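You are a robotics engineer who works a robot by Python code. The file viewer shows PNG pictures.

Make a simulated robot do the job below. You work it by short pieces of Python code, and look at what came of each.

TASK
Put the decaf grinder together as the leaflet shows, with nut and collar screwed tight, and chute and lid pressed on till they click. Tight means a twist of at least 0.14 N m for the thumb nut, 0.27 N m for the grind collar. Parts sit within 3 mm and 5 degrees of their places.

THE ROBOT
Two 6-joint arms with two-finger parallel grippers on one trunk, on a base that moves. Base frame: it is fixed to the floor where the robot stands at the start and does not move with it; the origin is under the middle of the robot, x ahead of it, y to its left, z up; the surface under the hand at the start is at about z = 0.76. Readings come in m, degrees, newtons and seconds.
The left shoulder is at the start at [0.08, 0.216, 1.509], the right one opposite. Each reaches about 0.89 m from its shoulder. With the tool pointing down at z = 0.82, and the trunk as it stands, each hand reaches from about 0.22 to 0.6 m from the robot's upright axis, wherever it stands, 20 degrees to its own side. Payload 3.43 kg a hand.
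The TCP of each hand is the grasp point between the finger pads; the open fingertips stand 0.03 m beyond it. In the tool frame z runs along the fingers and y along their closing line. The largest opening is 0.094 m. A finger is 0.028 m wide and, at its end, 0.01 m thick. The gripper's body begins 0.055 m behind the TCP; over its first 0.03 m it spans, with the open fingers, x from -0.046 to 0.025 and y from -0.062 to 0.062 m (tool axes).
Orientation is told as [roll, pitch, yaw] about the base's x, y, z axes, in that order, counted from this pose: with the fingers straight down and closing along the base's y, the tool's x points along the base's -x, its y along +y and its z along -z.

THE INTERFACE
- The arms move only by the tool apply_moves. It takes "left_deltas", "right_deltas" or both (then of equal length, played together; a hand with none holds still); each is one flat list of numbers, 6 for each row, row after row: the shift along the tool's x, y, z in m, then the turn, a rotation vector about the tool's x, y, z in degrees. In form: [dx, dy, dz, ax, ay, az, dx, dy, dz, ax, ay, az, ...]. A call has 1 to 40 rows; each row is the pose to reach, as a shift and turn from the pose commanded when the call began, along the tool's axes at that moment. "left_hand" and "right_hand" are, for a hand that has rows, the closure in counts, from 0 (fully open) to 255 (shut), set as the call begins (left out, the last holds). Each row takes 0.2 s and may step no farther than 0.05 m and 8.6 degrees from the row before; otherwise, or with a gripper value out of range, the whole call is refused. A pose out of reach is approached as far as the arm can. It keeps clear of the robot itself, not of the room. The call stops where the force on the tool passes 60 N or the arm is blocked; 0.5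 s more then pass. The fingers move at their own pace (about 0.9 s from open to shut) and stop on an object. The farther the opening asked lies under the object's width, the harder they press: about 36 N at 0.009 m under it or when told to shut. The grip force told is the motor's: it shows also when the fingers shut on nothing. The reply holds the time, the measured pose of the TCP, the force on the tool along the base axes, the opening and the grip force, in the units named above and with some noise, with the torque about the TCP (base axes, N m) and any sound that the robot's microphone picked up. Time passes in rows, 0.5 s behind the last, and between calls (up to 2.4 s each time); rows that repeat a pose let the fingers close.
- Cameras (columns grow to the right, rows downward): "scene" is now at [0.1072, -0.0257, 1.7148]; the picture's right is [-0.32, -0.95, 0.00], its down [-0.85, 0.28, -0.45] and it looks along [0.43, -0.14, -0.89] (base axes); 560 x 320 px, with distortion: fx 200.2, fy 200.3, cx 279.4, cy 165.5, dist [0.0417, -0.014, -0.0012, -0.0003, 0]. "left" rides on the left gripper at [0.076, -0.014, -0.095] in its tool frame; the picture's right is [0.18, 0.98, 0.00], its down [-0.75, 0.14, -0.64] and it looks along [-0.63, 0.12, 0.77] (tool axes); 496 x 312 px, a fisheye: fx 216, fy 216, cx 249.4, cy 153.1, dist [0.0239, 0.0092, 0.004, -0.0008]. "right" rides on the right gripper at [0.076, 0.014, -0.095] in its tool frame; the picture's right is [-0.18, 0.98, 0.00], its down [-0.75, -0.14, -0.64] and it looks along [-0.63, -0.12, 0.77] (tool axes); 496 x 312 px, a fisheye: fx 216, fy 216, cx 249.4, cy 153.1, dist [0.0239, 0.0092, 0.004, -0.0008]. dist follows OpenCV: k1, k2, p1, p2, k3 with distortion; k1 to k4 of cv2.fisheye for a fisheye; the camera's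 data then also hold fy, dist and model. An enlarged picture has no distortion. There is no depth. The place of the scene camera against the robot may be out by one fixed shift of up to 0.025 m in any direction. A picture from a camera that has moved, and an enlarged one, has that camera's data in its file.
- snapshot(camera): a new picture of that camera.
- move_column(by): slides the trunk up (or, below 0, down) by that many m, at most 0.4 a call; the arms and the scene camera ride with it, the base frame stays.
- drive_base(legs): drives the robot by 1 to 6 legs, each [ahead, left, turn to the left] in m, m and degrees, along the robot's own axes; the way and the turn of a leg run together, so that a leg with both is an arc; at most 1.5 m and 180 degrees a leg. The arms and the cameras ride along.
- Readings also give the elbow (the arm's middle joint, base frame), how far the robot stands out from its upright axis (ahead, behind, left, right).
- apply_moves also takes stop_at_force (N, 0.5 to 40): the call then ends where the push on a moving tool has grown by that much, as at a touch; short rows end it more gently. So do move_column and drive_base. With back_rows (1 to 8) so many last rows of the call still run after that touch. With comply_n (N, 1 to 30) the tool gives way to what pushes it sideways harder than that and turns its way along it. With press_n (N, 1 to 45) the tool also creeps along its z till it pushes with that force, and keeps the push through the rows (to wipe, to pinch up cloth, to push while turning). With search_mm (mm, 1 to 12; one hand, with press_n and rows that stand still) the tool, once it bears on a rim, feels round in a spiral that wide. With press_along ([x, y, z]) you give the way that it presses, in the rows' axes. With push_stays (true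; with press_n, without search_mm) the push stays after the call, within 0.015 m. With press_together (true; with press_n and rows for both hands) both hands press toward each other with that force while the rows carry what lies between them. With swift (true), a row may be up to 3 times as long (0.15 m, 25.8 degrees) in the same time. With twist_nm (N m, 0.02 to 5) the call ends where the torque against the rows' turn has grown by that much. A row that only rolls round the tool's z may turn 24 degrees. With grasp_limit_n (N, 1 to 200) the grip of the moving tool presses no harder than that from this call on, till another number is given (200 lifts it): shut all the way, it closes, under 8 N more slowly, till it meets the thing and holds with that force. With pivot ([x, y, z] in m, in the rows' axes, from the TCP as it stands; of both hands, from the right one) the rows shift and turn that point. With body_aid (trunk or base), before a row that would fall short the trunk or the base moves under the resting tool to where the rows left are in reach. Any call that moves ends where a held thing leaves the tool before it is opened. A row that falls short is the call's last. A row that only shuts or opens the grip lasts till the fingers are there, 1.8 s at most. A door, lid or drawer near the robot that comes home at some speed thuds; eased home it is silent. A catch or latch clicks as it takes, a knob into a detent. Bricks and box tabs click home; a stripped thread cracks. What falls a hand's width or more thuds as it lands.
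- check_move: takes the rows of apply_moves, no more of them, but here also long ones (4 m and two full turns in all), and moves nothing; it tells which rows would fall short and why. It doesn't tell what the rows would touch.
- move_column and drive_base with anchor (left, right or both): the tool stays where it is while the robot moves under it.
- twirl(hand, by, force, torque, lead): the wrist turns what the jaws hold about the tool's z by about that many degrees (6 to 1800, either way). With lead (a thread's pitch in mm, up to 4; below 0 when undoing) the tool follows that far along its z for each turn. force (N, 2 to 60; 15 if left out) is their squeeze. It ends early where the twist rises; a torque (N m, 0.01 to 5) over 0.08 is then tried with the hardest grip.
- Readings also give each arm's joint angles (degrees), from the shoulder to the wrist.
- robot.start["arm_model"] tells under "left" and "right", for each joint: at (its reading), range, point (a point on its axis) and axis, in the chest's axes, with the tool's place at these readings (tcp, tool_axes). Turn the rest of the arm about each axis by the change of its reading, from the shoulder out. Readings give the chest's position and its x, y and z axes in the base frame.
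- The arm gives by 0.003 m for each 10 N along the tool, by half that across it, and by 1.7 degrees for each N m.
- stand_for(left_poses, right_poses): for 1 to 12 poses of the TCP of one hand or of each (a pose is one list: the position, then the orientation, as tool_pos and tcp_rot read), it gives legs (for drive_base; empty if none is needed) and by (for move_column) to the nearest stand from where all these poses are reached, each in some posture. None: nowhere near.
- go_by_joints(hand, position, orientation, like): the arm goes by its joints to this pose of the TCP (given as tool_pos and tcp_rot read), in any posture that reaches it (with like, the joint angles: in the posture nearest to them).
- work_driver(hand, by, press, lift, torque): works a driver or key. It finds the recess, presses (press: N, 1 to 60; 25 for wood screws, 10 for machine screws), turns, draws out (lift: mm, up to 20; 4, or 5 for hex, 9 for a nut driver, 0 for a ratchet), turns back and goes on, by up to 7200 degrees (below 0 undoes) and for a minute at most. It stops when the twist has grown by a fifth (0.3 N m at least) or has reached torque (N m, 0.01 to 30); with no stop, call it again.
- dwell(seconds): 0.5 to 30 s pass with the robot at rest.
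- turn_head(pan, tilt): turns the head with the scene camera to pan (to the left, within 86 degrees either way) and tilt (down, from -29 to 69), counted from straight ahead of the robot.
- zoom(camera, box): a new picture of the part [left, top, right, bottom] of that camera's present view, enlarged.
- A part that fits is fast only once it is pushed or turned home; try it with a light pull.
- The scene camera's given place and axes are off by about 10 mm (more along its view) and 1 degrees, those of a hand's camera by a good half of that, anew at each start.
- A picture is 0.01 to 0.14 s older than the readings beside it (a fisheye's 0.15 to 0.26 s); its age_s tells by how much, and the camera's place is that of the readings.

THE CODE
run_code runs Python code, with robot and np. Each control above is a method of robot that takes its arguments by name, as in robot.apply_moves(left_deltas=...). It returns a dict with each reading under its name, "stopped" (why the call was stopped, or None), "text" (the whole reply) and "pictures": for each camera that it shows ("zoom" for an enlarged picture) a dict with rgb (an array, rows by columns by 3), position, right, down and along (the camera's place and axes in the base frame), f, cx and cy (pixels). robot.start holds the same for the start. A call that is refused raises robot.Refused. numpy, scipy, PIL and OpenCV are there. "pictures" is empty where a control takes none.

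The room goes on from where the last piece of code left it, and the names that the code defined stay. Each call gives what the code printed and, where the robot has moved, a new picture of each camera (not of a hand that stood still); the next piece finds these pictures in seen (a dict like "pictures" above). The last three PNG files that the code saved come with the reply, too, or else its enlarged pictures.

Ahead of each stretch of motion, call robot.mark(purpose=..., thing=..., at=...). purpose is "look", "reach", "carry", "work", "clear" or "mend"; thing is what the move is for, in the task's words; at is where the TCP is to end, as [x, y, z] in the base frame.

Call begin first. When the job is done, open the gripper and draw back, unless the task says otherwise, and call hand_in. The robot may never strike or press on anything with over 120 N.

Request:
begin()

```text
The code runs in /workdir/runs/start0.
t: 0.0
left_tool_pos: [0.5742, 0.2629, 1.0857]
left_tcp_rot: [-0.1, 0.0, 0.0]
left_contact_force: [-0.3, -0.5, -0.7]
left_ft_torque: [-0.01, 0.0, -0.03]
left_grip_width: 0.0941
left_gripper_force: 0.1
left_joint angles: [5.5, 25.7, 0.0, 87.7, 0.0, -113.4, -5.5]
left_elbow: [0.2722, 0.2341, 1.1999]
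right_tool_pos: [0.4056, -0.2176, 1.0002]
right_tcp_rot: [0.0, 0.0, 0.0]
right_contact_force: [-0.1, 0.5, -0.1]
right_ft_torque: [-0.01, 0.03, 0.02]
right_grip_width: 0.0942
right_gripper_force: 0.0
right_joint angles: [0.4, -3.9, 0.0, 111.5, 0.0, -107.5, -0.4]
right_elbow: [0.0914, -0.2168, 1.1416]
trunk travel left (down, up): [-0.84, 0.0]
robot x, y, heading: [-0.0031, -0.0058, 0.2]
stands out: [0.621, 0.332, 0.325, 0.304]
chest position: [0.0008, 0.0005, 1.5088]
chest axes: [[1.0, 0.0, -0.0002], [0.0, 1.0, 0.0], [0.0002, 0.0, 1.0]]
head pan, tilt: [-18.5, 63.2]
at 0 s; pictures: scene, right, left
```

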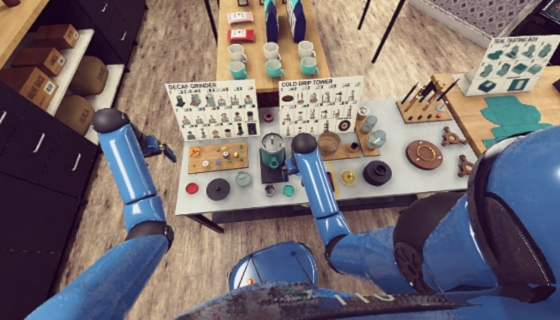

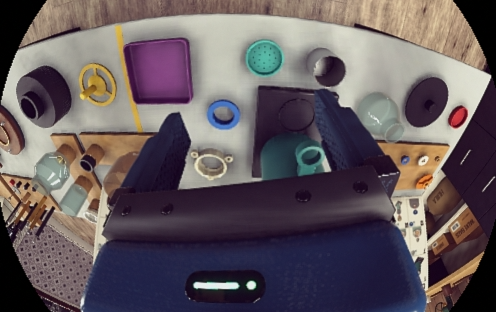

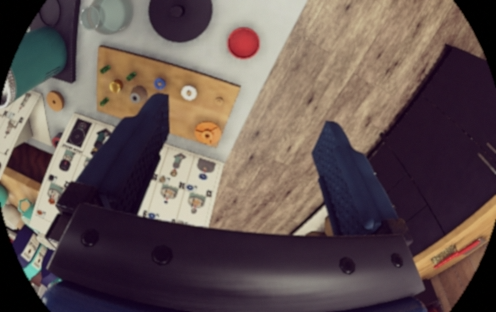

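```python
from PIL import Image
import cv2, os, json
print(robot.start.keys())
print({k:(v if k not in('pictures','text') else '') for k,v in robot.start.items()})
def save(p,name):
    Image.fromarray(p['rgb'].astype(np.uint8)).save(name)
def Z(cam,box,name=None):
    r=robot.zoom(camera=cam,box=box)
    p=r['pictures']['zoom']
    if name: save(p,name)
    return p
p=Z('scene',[160,75,265,145],'z1.png'); print({k:(v if k!='rgb' else v.shape) for k,v in p.items()})
p2=Z('scene',[175,130,315,210],'z2.png')
```

```text
dict_keys(['stopped', 'text', 't', 'left_tool_pos', 'left_tcp_rot', 'left_contact_force', 'left_ft_torque', 'left_grip_width', 'left_gripper_force', 'left_joint angles', 'left_elbow', 'right_tool_pos', 'right_tcp_rot', 'right_contact_force', 'right_ft_torque', 'right_grip_width', 'right_gripper_force', 'right_joint angles', 'right_elbow', 'trunk travel left (down, up)', 'robot x, y, heading', 'stands out', 'chest position', 'chest axes', 'head pan, tilt', 'pictures', 'arm_model'])
{'stopped': None, 'text': '', 't': 0.0, 'left_tool_pos': [0.5742, 0.2629, 1.0857], 'left_tcp_rot': [-0.1, 0.0, 0.0], 'left_contact_force': [-0.3, -0.5, -0.7], 'left_ft_torque': [-0.01, 0.0, -0.03], 'left_grip_width': 0.0941, 'left_gripper_force': 0.1, 'left_joint angles': [5.5, 25.7, 0.0, 87.7, 0.0, -113.4, -5.5], 'left_elbow': [0.2722, 0.2341, 1.1999], 'right_tool_pos': [0.4056, -0.2176, 1.0002], 'right_tcp_rot': [0.0, 0.0, 0.0], 'right_contact_force': [-0.1, 0.5, -0.1], 'right_ft_torque': [-0.01, 0.03, 0.02], 'right_grip_width': 0.0942, 'right_gripper_force': 0.0, 'right_joint angles': [0.4, -3.9, 0.0, 111.5, 0.0, -107.5, -0.4], 'right_elbow': [0.0914, -0.2168, 1.1416], 'trunk travel left (down, up)': [-0.84, 0.0], 'robot x, y, heading': [-0.0031, -0.0058, 0.2], 'stands out': [0.621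, 0.332, 0.325, 0.304], 'chest position': [0.0008, 0.0005, 1.5088], 'chest axes': [[1.0, 0.0, -0.0002], [0.0, 1.0, 0.0], [0.0002, 0.0, 1.0]], 'head pan, tilt': [-18.5, 63.2], 'pictures': '', 'arm_model': {'left': {'at': [5.45, 25.68, 0.0, 87.69, 0.0, -113.37, -5.45], 'range': [[-107.0, 107.0], [-66.0, 124.0], [0.0, 0.0], [2.0, 147.0], [-164.0, 164.0], [-115.0, 115.0], [-172.0, 172.0]], 'point': [[0.0797, 0.2156, 0.1021], [0.0797, 0.2156, 0.0002], [0.1266, 0.2201, -0.0978], [0.2693, 0.2337, -0.3103], [0.3768, 0.244, -0.304], [0.5741, 0.2628, -0.2183], [0.5741, 0.2628, -0.2883]], 'axis': [[-0.0002, 0.0, 1.0], [0.0951, -0.9955, 0.0], [0.0, 0.0, 0.0], [0.0951, -0.9955, 0.0], [-0.9137, -0.0873, -0.3969], [0.0951, -0.9955, 0.0], [-0.0002, -0.0001, 1.0]], 'slides': [False, False, False, False, False, False, False], 'tcp': [0.5741, 0.2628, -0.4233], 'tool_axes': [[-1.0, 0.0, -0.0002], [0.0, 1.0, 0.0001], [0.0002, 0.0001, -1.0]]}, 'right': {'at': [0.37, -3.95, 0.0, 111.5, 0.0, -107.55, -0.37], 'range': [[-107.0, 107.0], [-66.0, 124.0], [0.0, 0.0], [2.0, 147.0], [-164.0, 164.0], [-115.0, 115.0], [-172.0, 172.0]], 'point': [[0.0797, -0.2156, 0.1021], [0.0797, -0.2156, 0.0002], [0.0722, -0.2156, -0.1082], [0.0917, -0.2157, -0.3639], [0.1998, -0.2164, -0.3685], [0.4056, -0.2178, -0.3034], [0.4057, -0.2178, -0.3734]], 'axis': [[0.0002, 0.0, -1.0], [-0.0065, -1.0, 0.0], [0.0, 0.0, 0.0], [-0.0065, -1.0, 0.0], [0.9534, -0.0062, 0.3018], [-0.0065, -1.0, 0.0], [0.0003, 0.0, -1.0]], 'slides': [False, False, False, False, False, False, False], 'tcp': [0.4057, -0.2178, -0.5084], 'tool_axes': [[-1.0, 0.0001, -0.0003], [0.0001, 1.0, 0.0], [0.0003, 0.0, -1.0]]}}}
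{'position': array([ 0.1072, -0.0257,  1.7148]), 'right': array([-3.180e-01, -9.481e-01,  1.000e-04]), 'down': array([-0.8461,  0.2838, -0.4512]), 'along': array([ 0.4277, -0.1435, -0.8924]), 'f': 917.2, 'cx': 582.1, 'cy': 410.4, 'age_s': 0.096, 'rgb': (318, 560, 3)}
at 0 s; pictures: z1.png, z2.png
```

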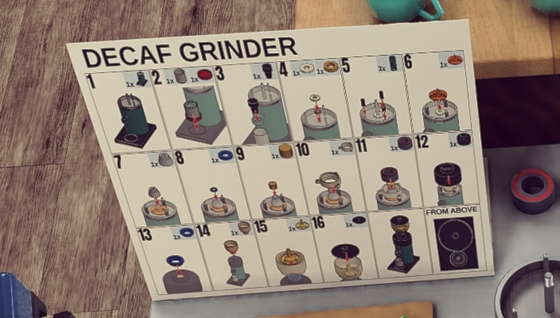

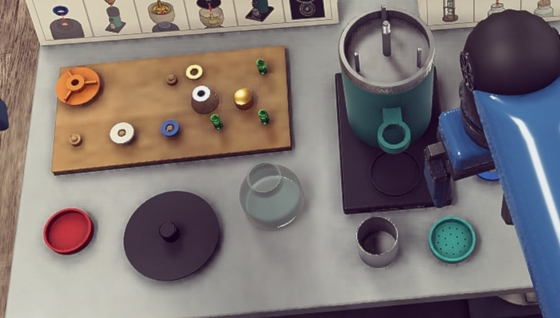

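```python
def ZZ(cam,box,name,scale=2):
    p=Z(cam,box)
    im=Image.fromarray(p['rgb'].astype(np.uint8))
    im=im.resize((im.width*scale,im.height*scale),Image.LANCZOS); im.save(name)
    return p
a=ZZ('scene',[165,85,215,114],'z1.png')
b=ZZ('scene',[208,82,258,111],'z2.png')
c=ZZ('scene',[172,103,222,132],'z3.png')
print(a['f'],a['rgb'].shape)
```

```text
2202.6 (318, 560, 3)
at 0 s; pictures: z1.png, z2.png, z3.png
```

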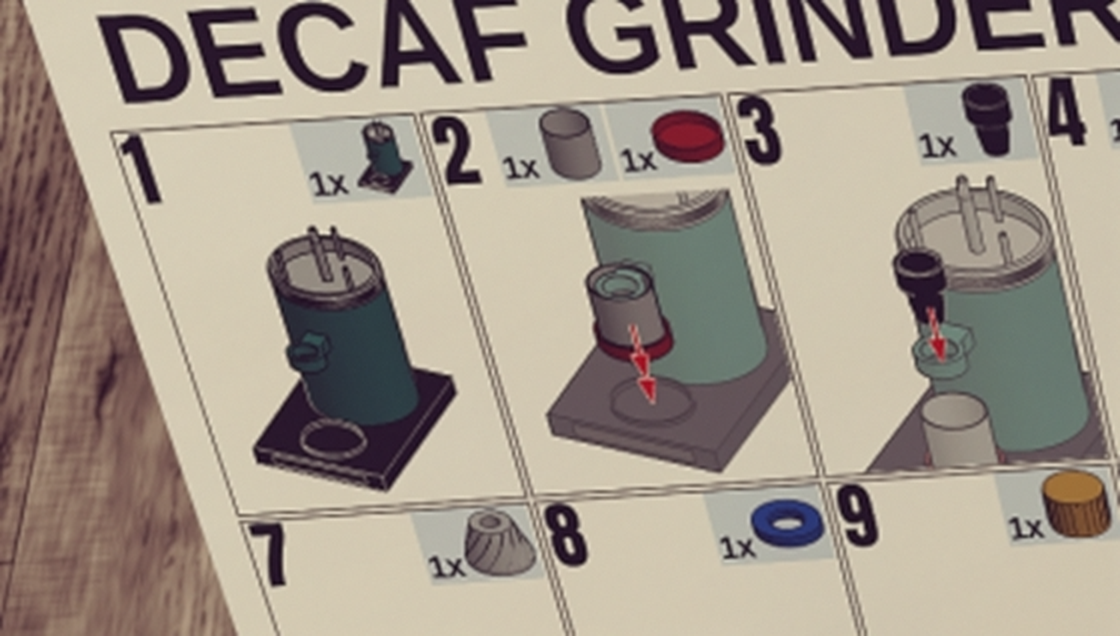

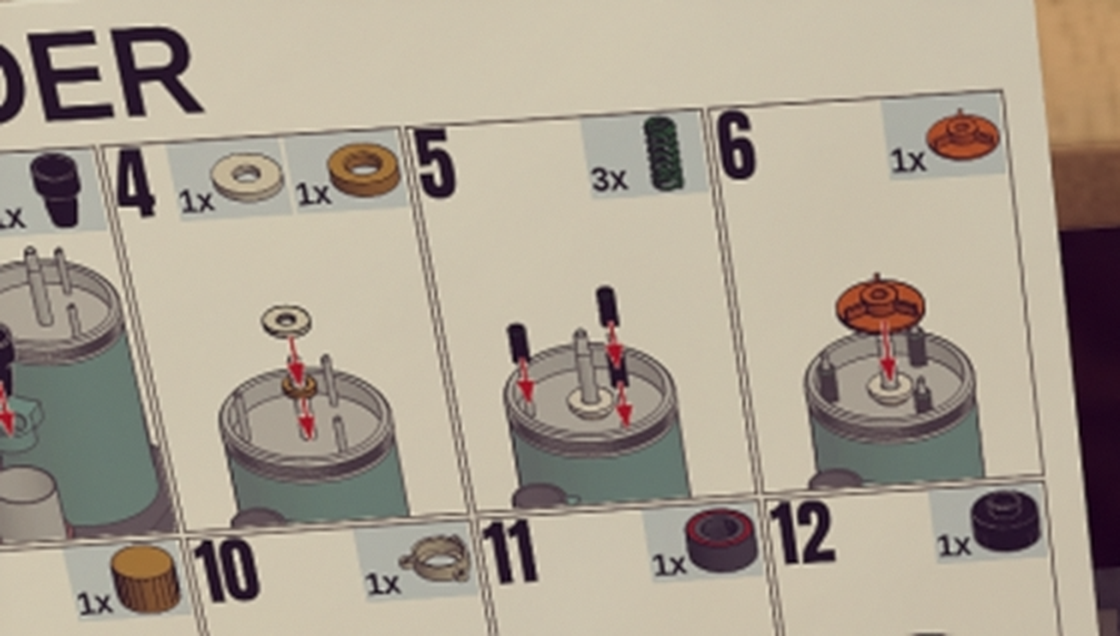

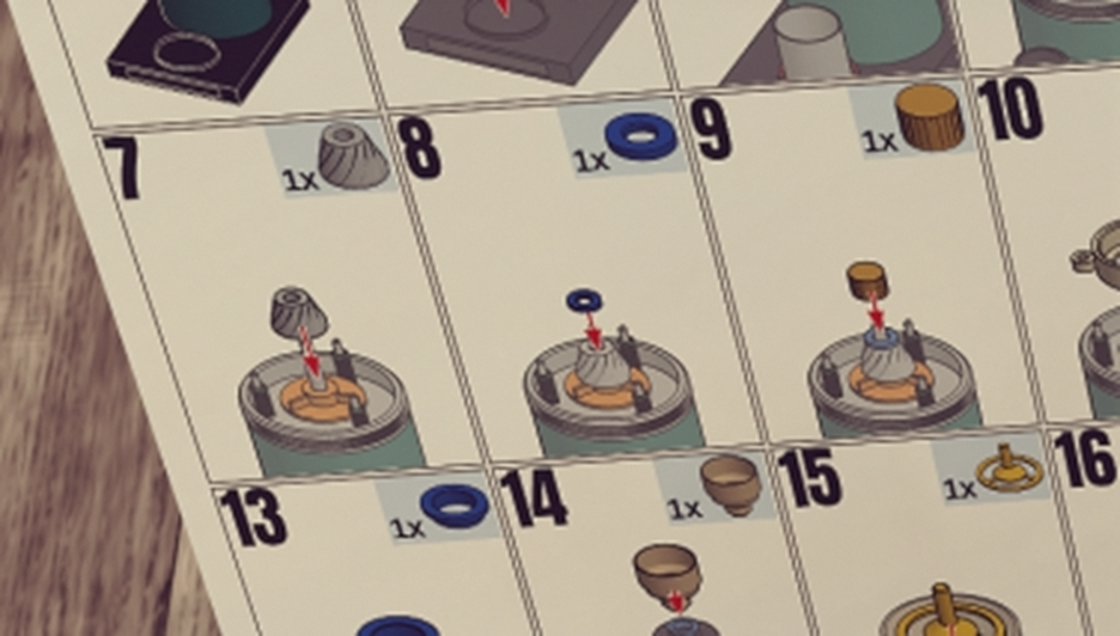

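```python
a=ZZ('scene',[212,100,262,129],'z1.png')
b=ZZ('scene',[176,116,226,145],'z2.png')
c=ZZ('scene',[214,114,264,143],'z3.png')
```

```text
at 0 s; pictures: z1.png, z2.png, z3.png
```

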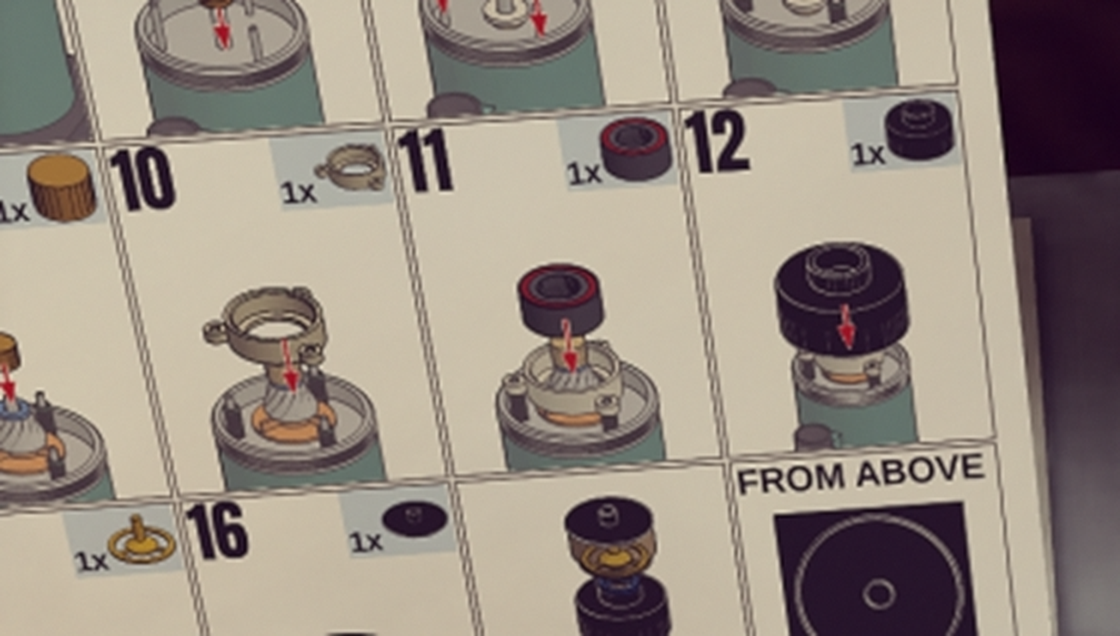

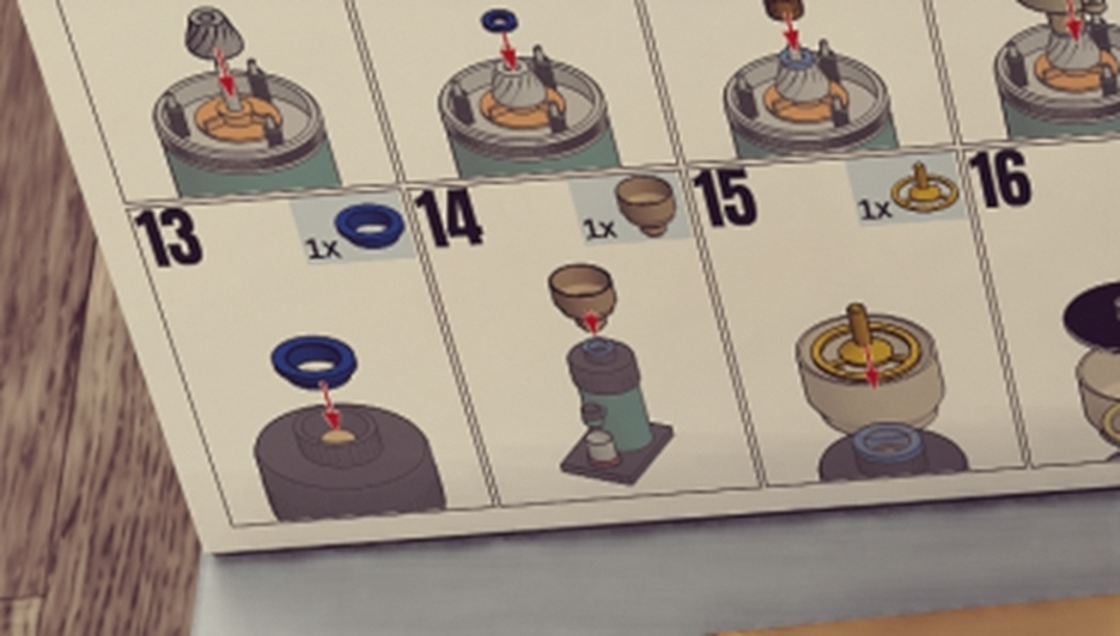

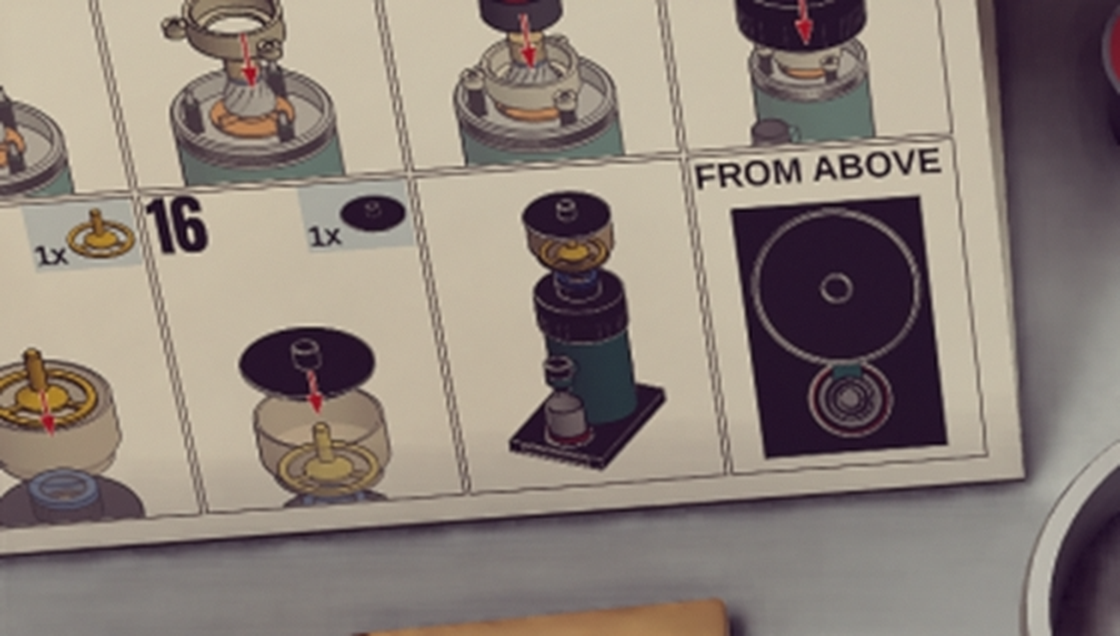

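```python
a=ZZ('scene',[180,135,260,181],'z1.png')
b=ZZ('scene',[250,105,330,151],'z2.png')
c=ZZ('scene',[310,100,410,157],'z3.png')
```

```text
at 0 s; pictures: z1.png, z2.png, z3.png
```

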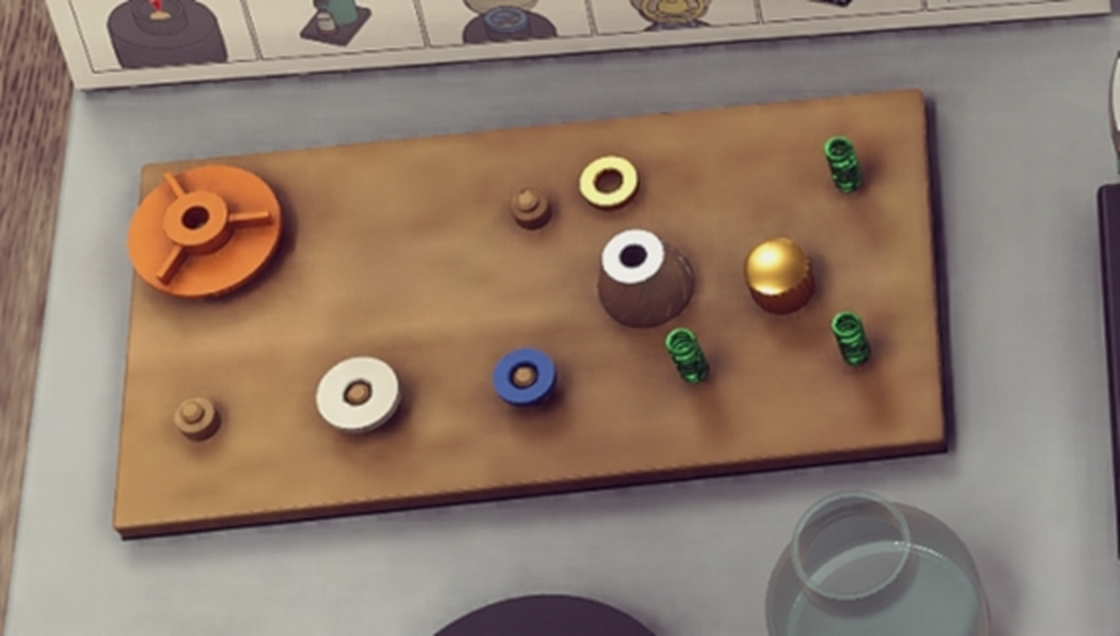

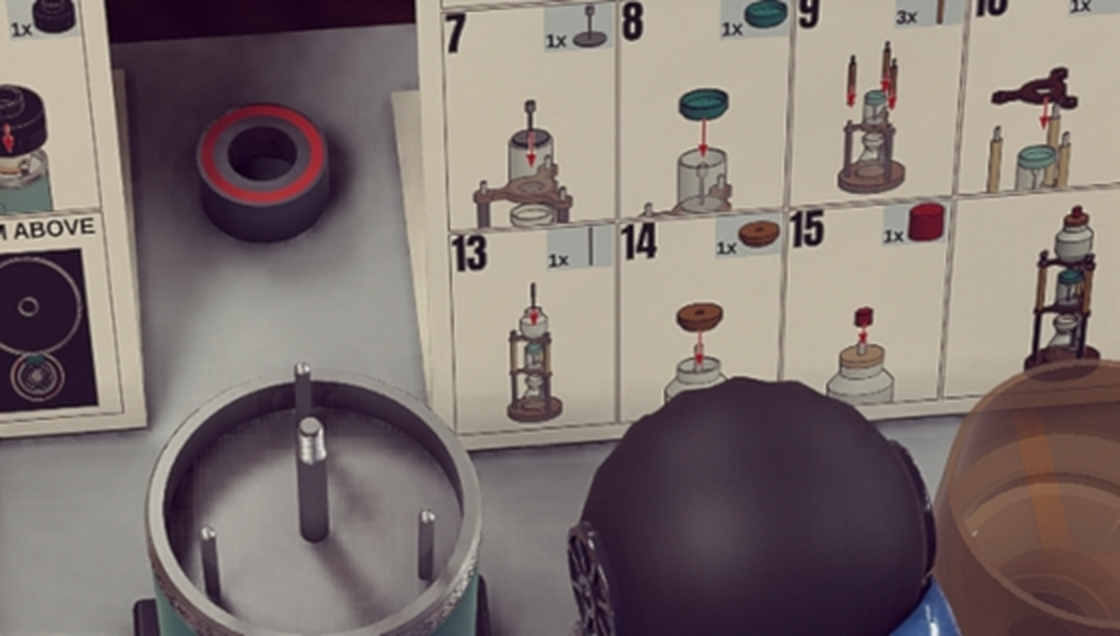

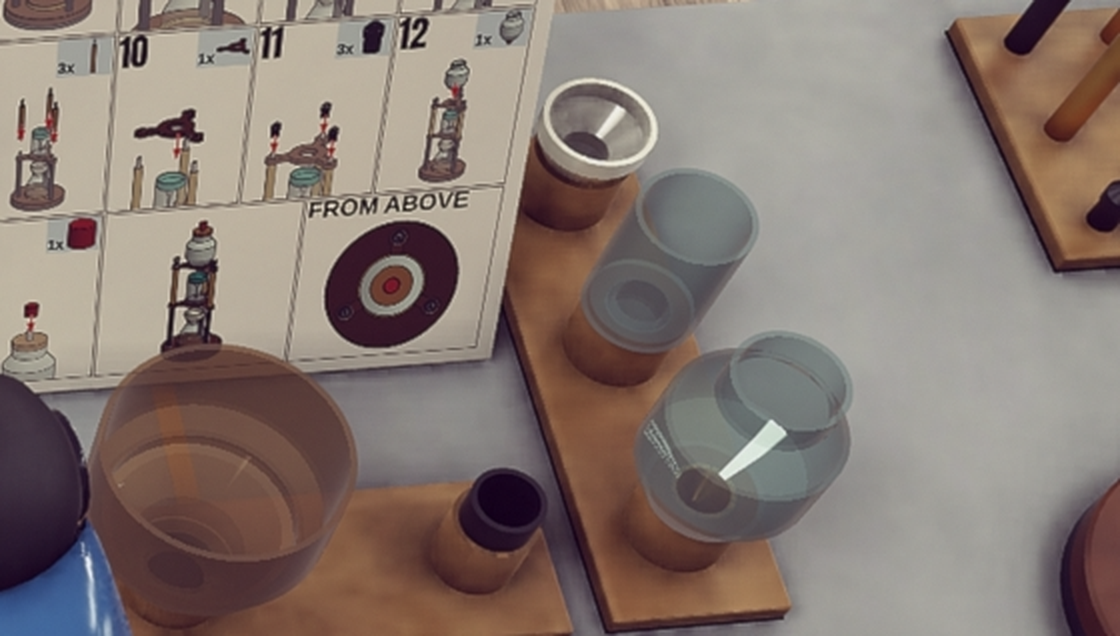

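```python
a=ZZ('scene',[175,165,255,211],'z1.png')
b=ZZ('scene',[245,150,325,196],'z2.png')
c=ZZ('scene',[320,130,460,210],'z3.png')
```

```text
at 0 s; pictures: z1.png, z2.png, z3.png
```

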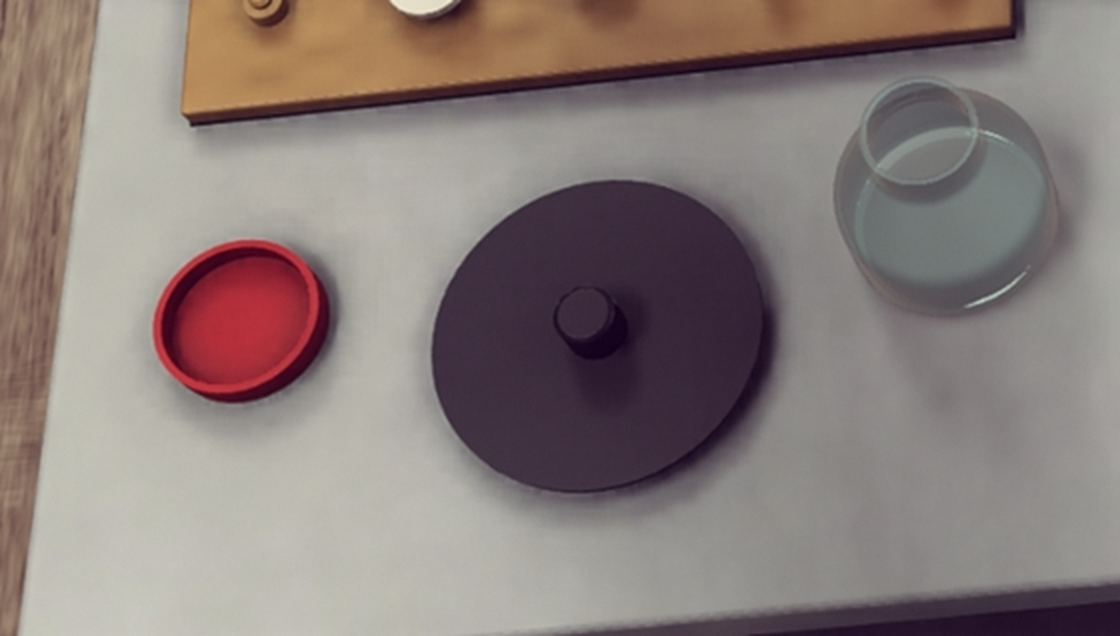

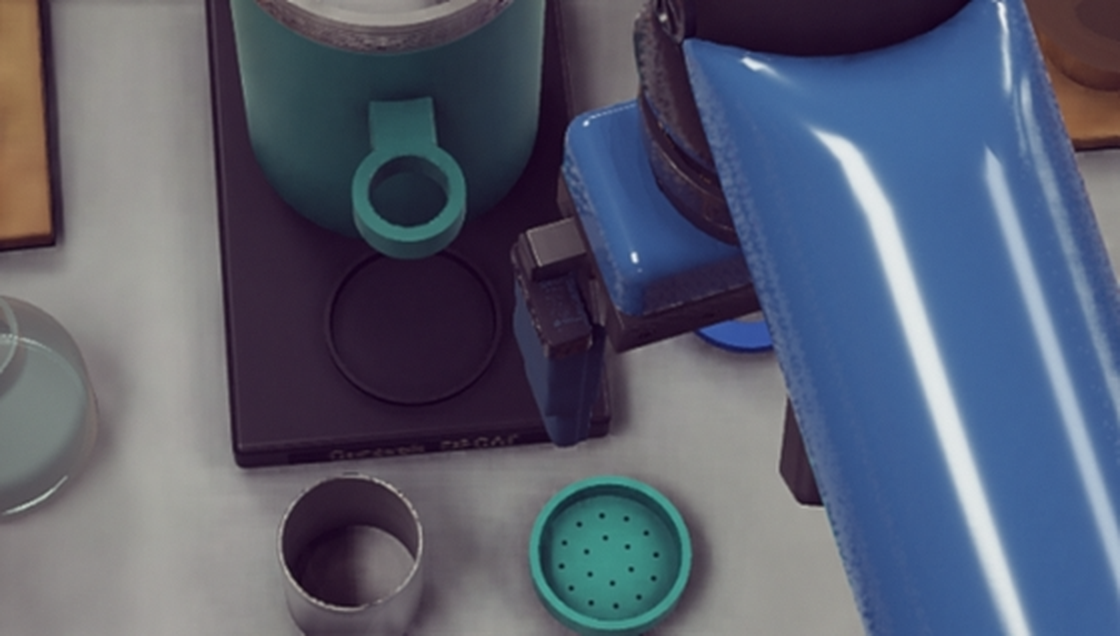

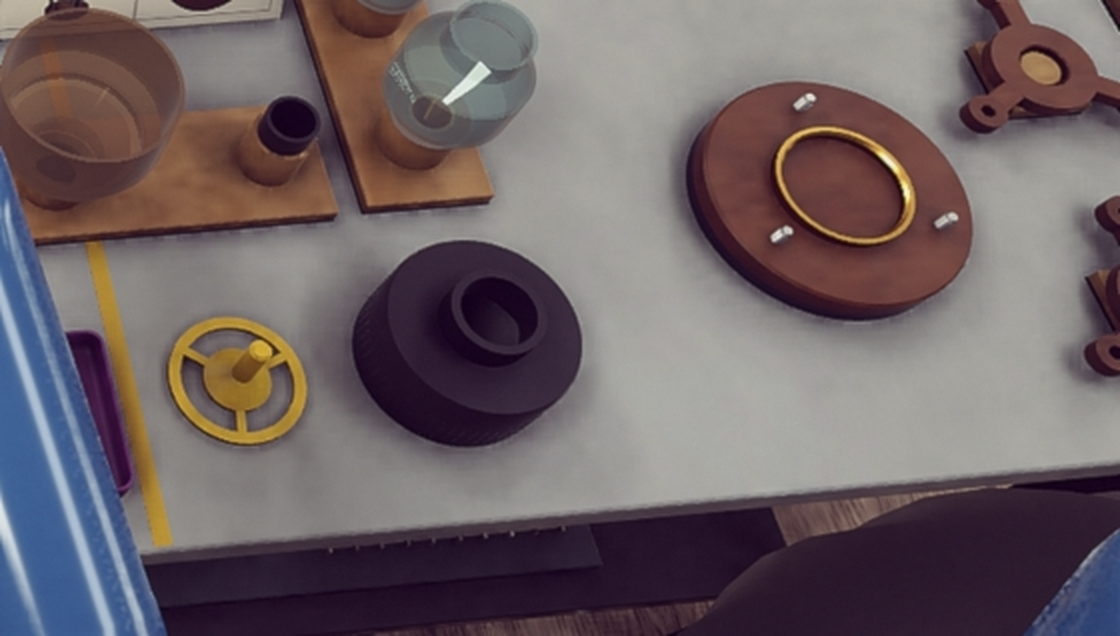

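```python
S0=robot.start['pictures']
for k,p in S0.items(): print(k,{a:(b if a!='rgb' else b.shape) for a,b in p.items()})
a=ZZ('right',[170,70,300,190],'z1.png')
b=ZZ('right',[240,30,400,190],'z2.png')
c=ZZ('left',[80,30,250,160],'z3.png')
print({a:(b if a!='rgb' else b.shape) for a,b in c.items()})
```

```text
scene {'position': array([ 0.1072, -0.0257,  1.7148]), 'right': array([-3.180e-01, -9.481e-01,  1.000e-04]), 'down': array([-0.8461,  0.2838, -0.4512]), 'along': array([ 0.4277, -0.1435, -0.8924]), 'f': 200.2, 'cx': 279.4, 'cy': 165.5, 'fy': 200.3, 'dist': array([ 0.0417, -0.014 , -0.0012, -0.0003,  0.    ]), 'model': 'radial', 'age_s': 0.096, 'rgb': (320, 560, 3)}
right {'position': array([ 0.3296, -0.2026,  1.0939]), 'right': array([1.856e-01, 9.826e-01, 4.000e-04]), 'down': array([ 0.7539, -0.1427,  0.6413]), 'along': array([ 0.6302, -0.1187, -0.7673]), 'f': 216.0, 'cx': 249.4, 'cy': 153.1, 'fy': 216.0, 'dist': array([ 0.0239,  0.0092,  0.004 , -0.0008]), 'model': 'fisheye', 'age_s': 0.211, 'rgb': (312, 496, 3)}
left {'position': array([0.4987, 0.2497, 1.1808]), 'right': array([-0.1852,  0.9827, -0.    ]), 'down': array([0.7535, 0.142 , 0.6419]), 'along': array([ 0.6308,  0.1188, -0.7668]), 'f': 216.0, 'cx': 249.4, 'cy': 153.1, 'fy': 216.0, 'dist': array([ 0.0239,  0.0092,  0.004 , -0.0008]), 'model': 'fisheye', 'age_s': 0.182, 'rgb': (312, 496, 3)}
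{'position': array([0.4987, 0.2497, 1.1808]), 'right': array([-0.1852,  0.9827, -0.    ]), 'down': array([0.7535, 0.142 , 0.6419]), 'along': array([ 0.6308,  0.1188, -0.7668]), 'f': 446.0, 'cx': 494.6, 'cy': 418.7, 'age_s': 0.182, 'rgb': (496, 496, 3)}
at 0 s; pictures: z1.png, z2.png, z3.png
```

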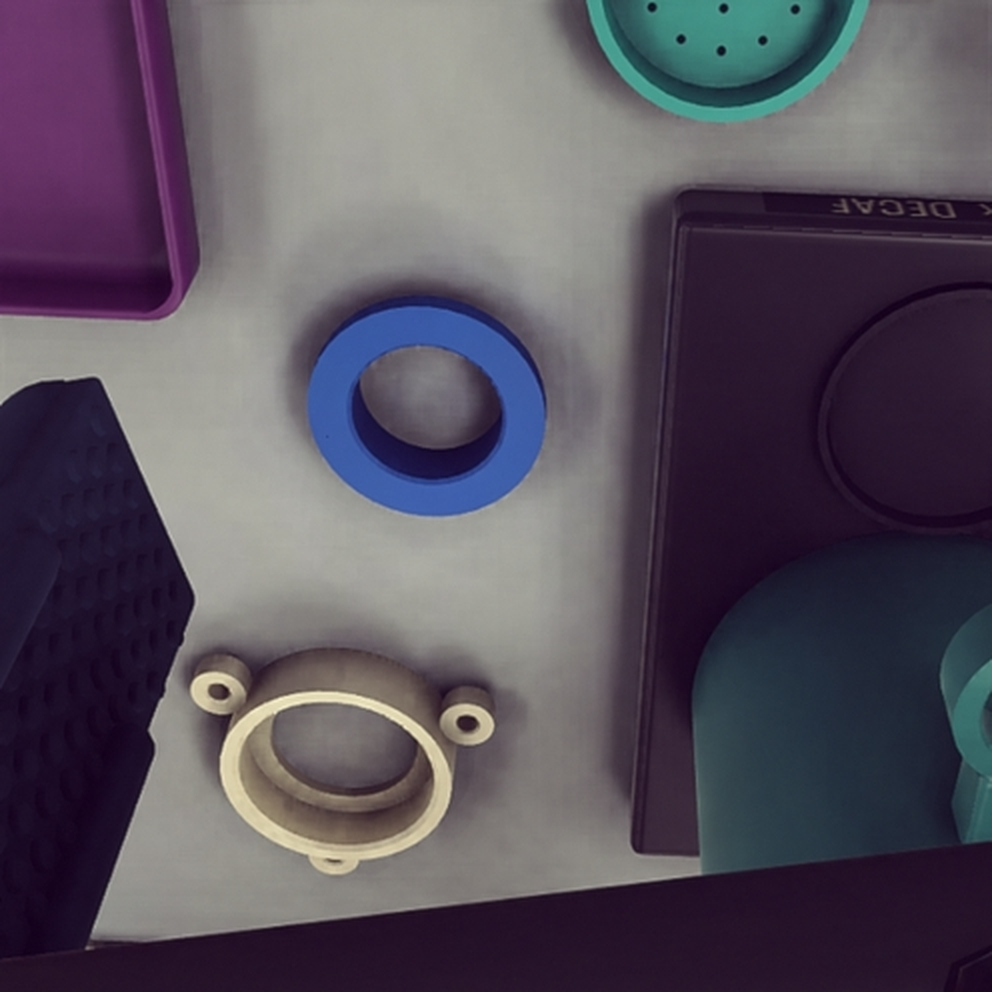

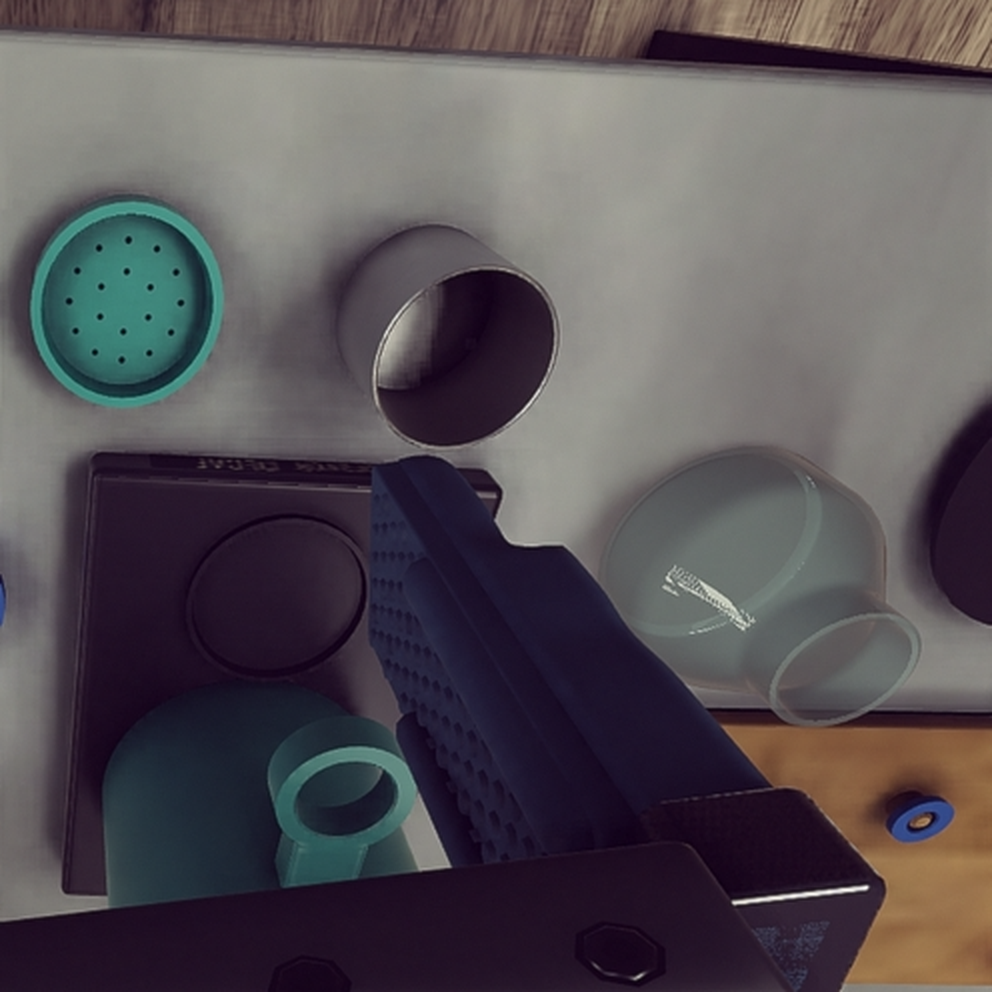

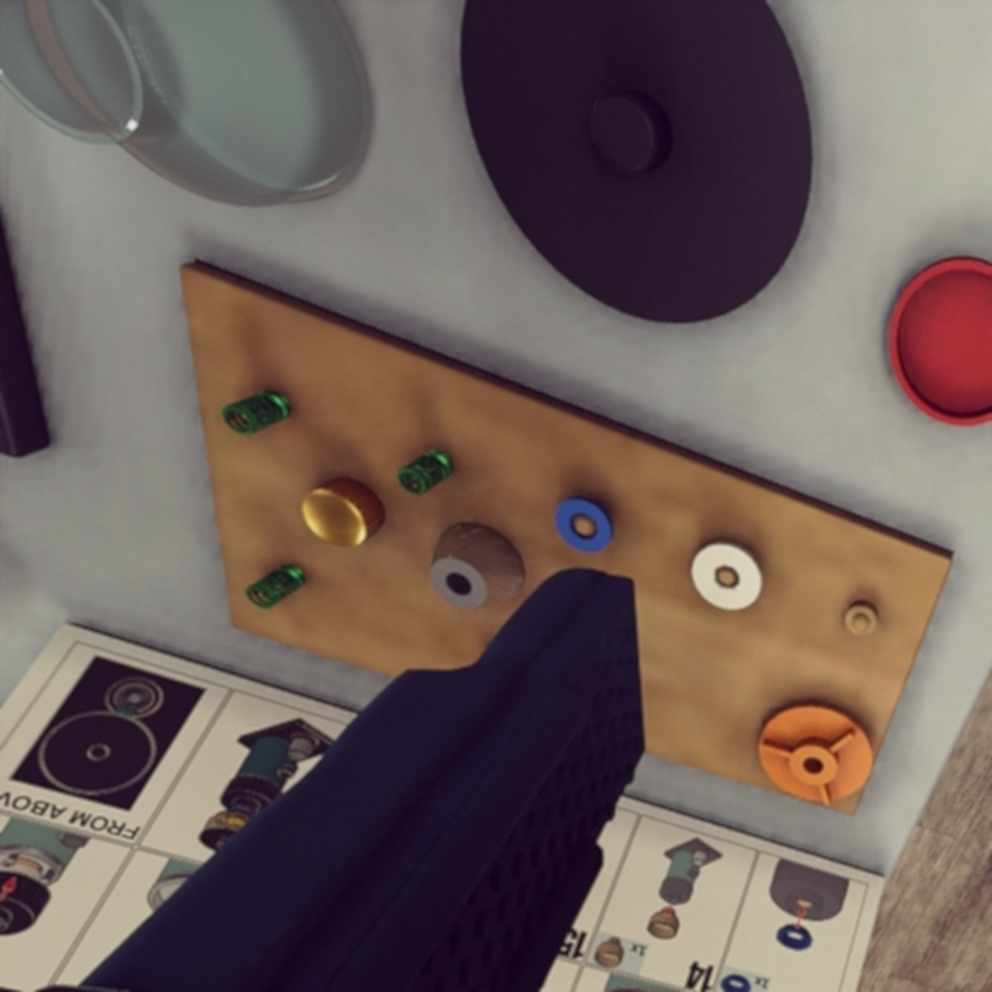

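```python
lib = r'''
import numpy as np, cv2
from PIL import Image, ImageDraw
from scipy.spatial.transform import Rotation as Rot, Slerp
from scipy.optimize import least_squares
from scipy import ndimage as ndi
R0=np.diag([-1.,1.,-1.])
def rpy2R(rpy): return Rot.from_euler('xyz',rpy,degrees=True).as_matrix()@R0
def R2rpy(R): return Rot.from_matrix(R@R0).as_euler('xyz',degrees=True)
def camR(p): 
    M=np.stack([p['right'],p['down'],p['along']],1); U,_,Vt=np.linalg.svd(M); return U@Vt
def pix2cam(p,uv):
    uv=np.atleast_2d(np.array(uv,float))
    if 'model' in p:
        K=np.array([[p['f'],0,p['cx']],[0,p['fy'],p['cy']],[0,0,1]])
        if p['model']=='fisheye':
            x=(uv[:,0]-p['cx'])/p['f']; y=(uv[:,1]-p['cy'])/p['fy']; td=np.hypot(x,y)+1e-12; t=td.copy(); k=p['dist']
            for i in range(20): t=td/(1+k[0]*t**2+k[1]*t**4+k[2]*t**6+k[3]*t**8)
            return np.stack([x/td*np.sin(t),y/td*np.sin(t),np.cos(t)],1)
        n=cv2.undistortPoints(uv.reshape(-1,1,2),K,np.array(p['dist'],float)).reshape(-1,2)
    else:
        n=(uv-[p['cx'],p['cy']])/p['f']
    d=np.c_[n,np.ones(len(n))]; return d/np.linalg.norm(d,axis=1,keepdims=True)
def cam2pix(p,X):
    X=np.atleast_2d(X)
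    if 'model' in p:
        if p['model']=='fisheye':
            r=np.hypot(X[:,0],X[:,1])+1e-12; t=np.arctan2(r,X[:,2]); k=p['dist']
            td=t*(1+k[0]*t**2+k[1]*t**4+k[2]*t**6+k[3]*t**8)
            return np.stack([p['cx']+p['f']*td*X[:,0]/r,p['cy']+p['fy']*td*X[:,1]/r],1)
        K=np.array([[p['f'],0,p['cx']],[0,p['fy'],p['cy']],[0,0,1]])
        return cv2.projectPoints(X.reshape(-1,1,3).astype(float),np.zeros(3),np.zeros(3),K,np.array(p['dist'],float))[0].reshape(-1,2)
    return X[:,:2]/X[:,2:]*p['f']+[p['cx'],p['cy']]
'''
exec(lib)
CAL={c:np.zeros(6) for c in ('scene','left','right')}   # correction in camera frame: shift(3), rotvec(3)
def campose(p,cal=None):
    c=(cal or CAL)[p['cam']]; R=camR(p)
    return np.array(p['position'])+R@c[:3], R@Rot.from_rotvec(c[3:]).as_matrix()
def proj(p,X,cal=None):
    o,R=campose(p,cal); return cam2pix(p,(np.atleast_2d(X)-o)@R)
def rays(p,uv,cal=None):
    o,R=campose(p,cal); return o,pix2cam(p,uv)@R.T
def onz(p,uv,z):
    o,d=rays(p,uv); t=(z-o[2])/d[:,2]; return np.squeeze(o+d*t[:,None])
def tri(obs):
    A=np.zeros((3,3));b=np.zeros(3);L=[]
    for p,uv in obs:
        o,d=rays(p,uv); d=d[0]; M=np.eye(3)-np.outer(d,d); A+=M;b+=M@o;L.append((o,M))
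    X=np.linalg.solve(A,b); return X,[round(1000*np.linalg.norm(M@(X-o)),1) for o,M in L]
for k in S0: S0[k]['cam']=k
PICS=[]
def Z(cam,box,name=None,scale=2):
    r=robot.zoom(camera=cam,box=[int(round(b)) for b in box]); p=r['pictures']['zoom']; p['cam']=cam; p['id']=len(PICS); p['box']=box; PICS.append(p)
    p['keys']=list(r.keys())
    if name: show(p,name,scale)
    return p
def show(p,name,scale=2):
    im=Image.fromarray(p['rgb'].astype(np.uint8)); im=im.resize((im.width*scale,im.height*scale),Image.BICUBIC); im.save(name); return im
def D(U,V,s=2): return [(U+.5)/s-.5,(V+.5)/s-.5]
np.set_printoptions(precision=4,suppress=True,linewidth=160)
a=Z('scene',[208,138,253,164],'z1.png'); print(a['keys'])
b=Z('scene',[183,143,228,174],'z2.png')
c=Z('left',[95,60,175,130],'z3.png')
print(a['id'],b['id'],c['id'])
```

```text
['stopped', 'text', '12.24 times; it has an f, cx and cy of its own', 'pictures']
0 1 2
at 0 s; pictures: z1.png, z2.png, z3.png
```

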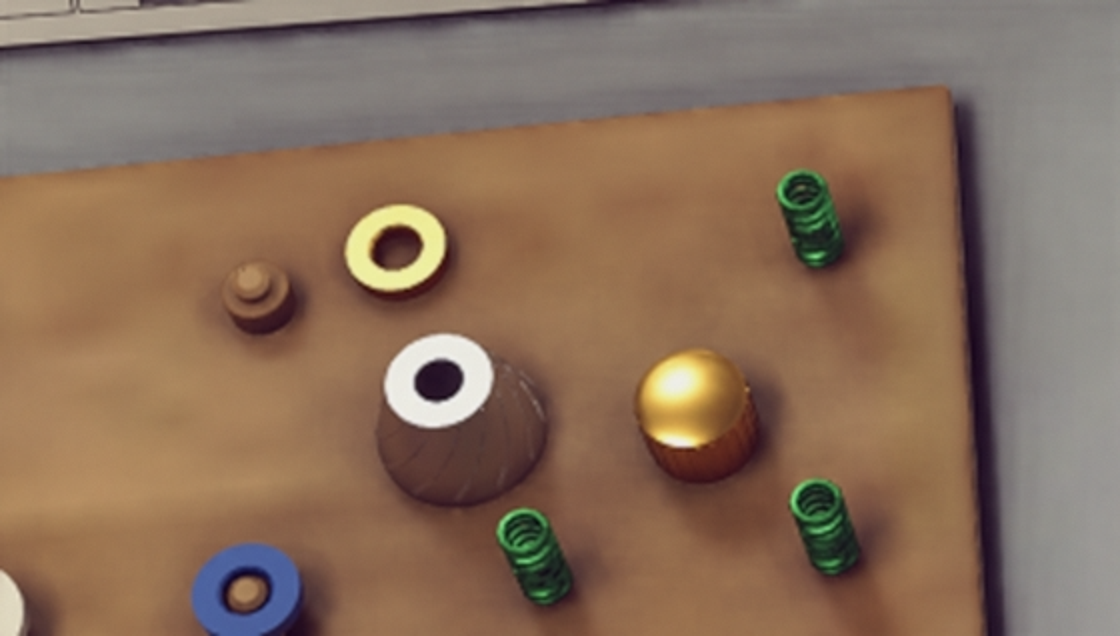

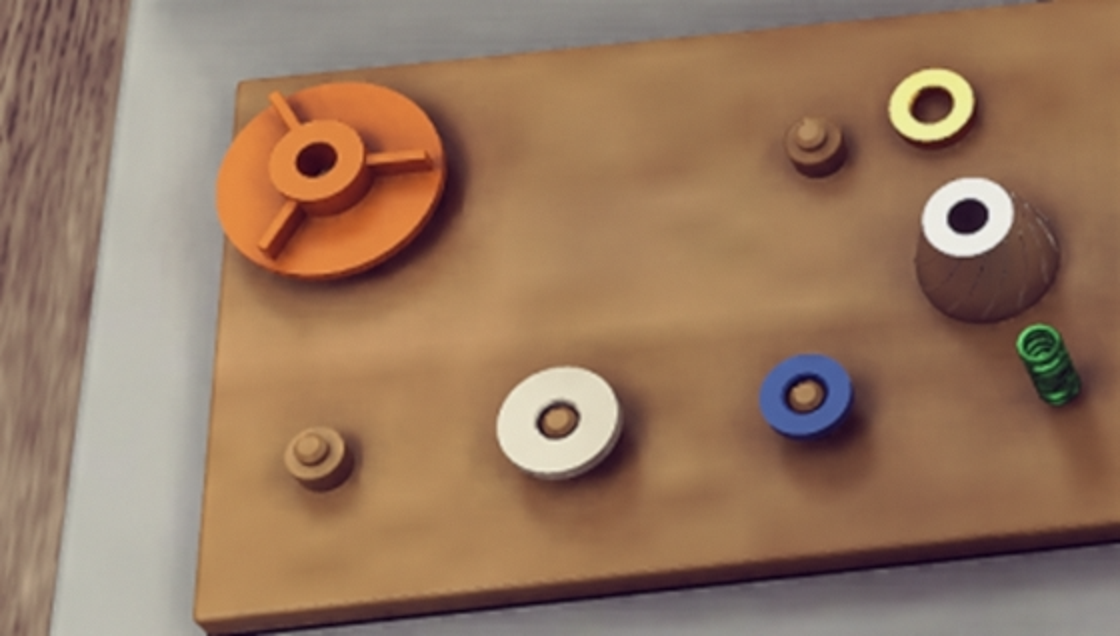

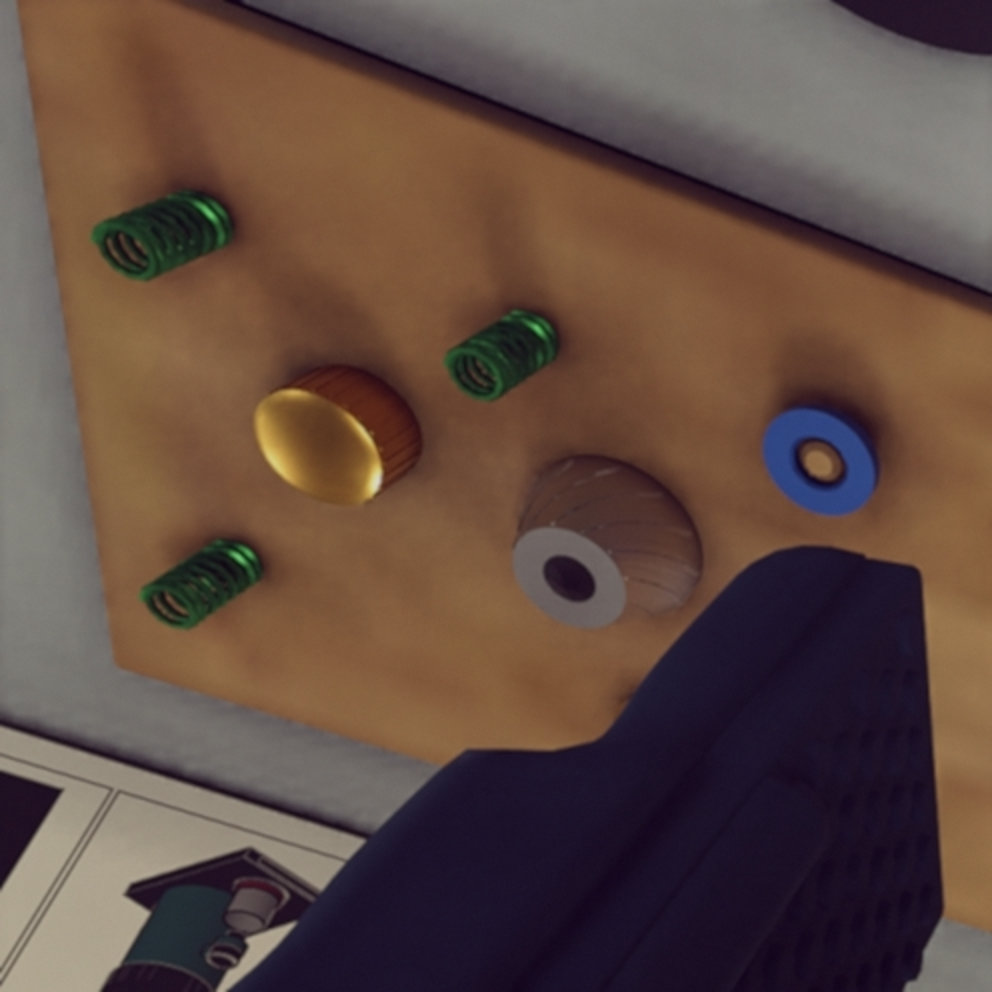

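```python
a=Z('scene',[275,72,368,125],'z1.png')
b=Z('scene',[150,60,500,260],'z2.png')
c=Z('right',[0,30,200,230],'z3.png')
```

```text
at 0 s; pictures: z1.png, z2.png, z3.png
```

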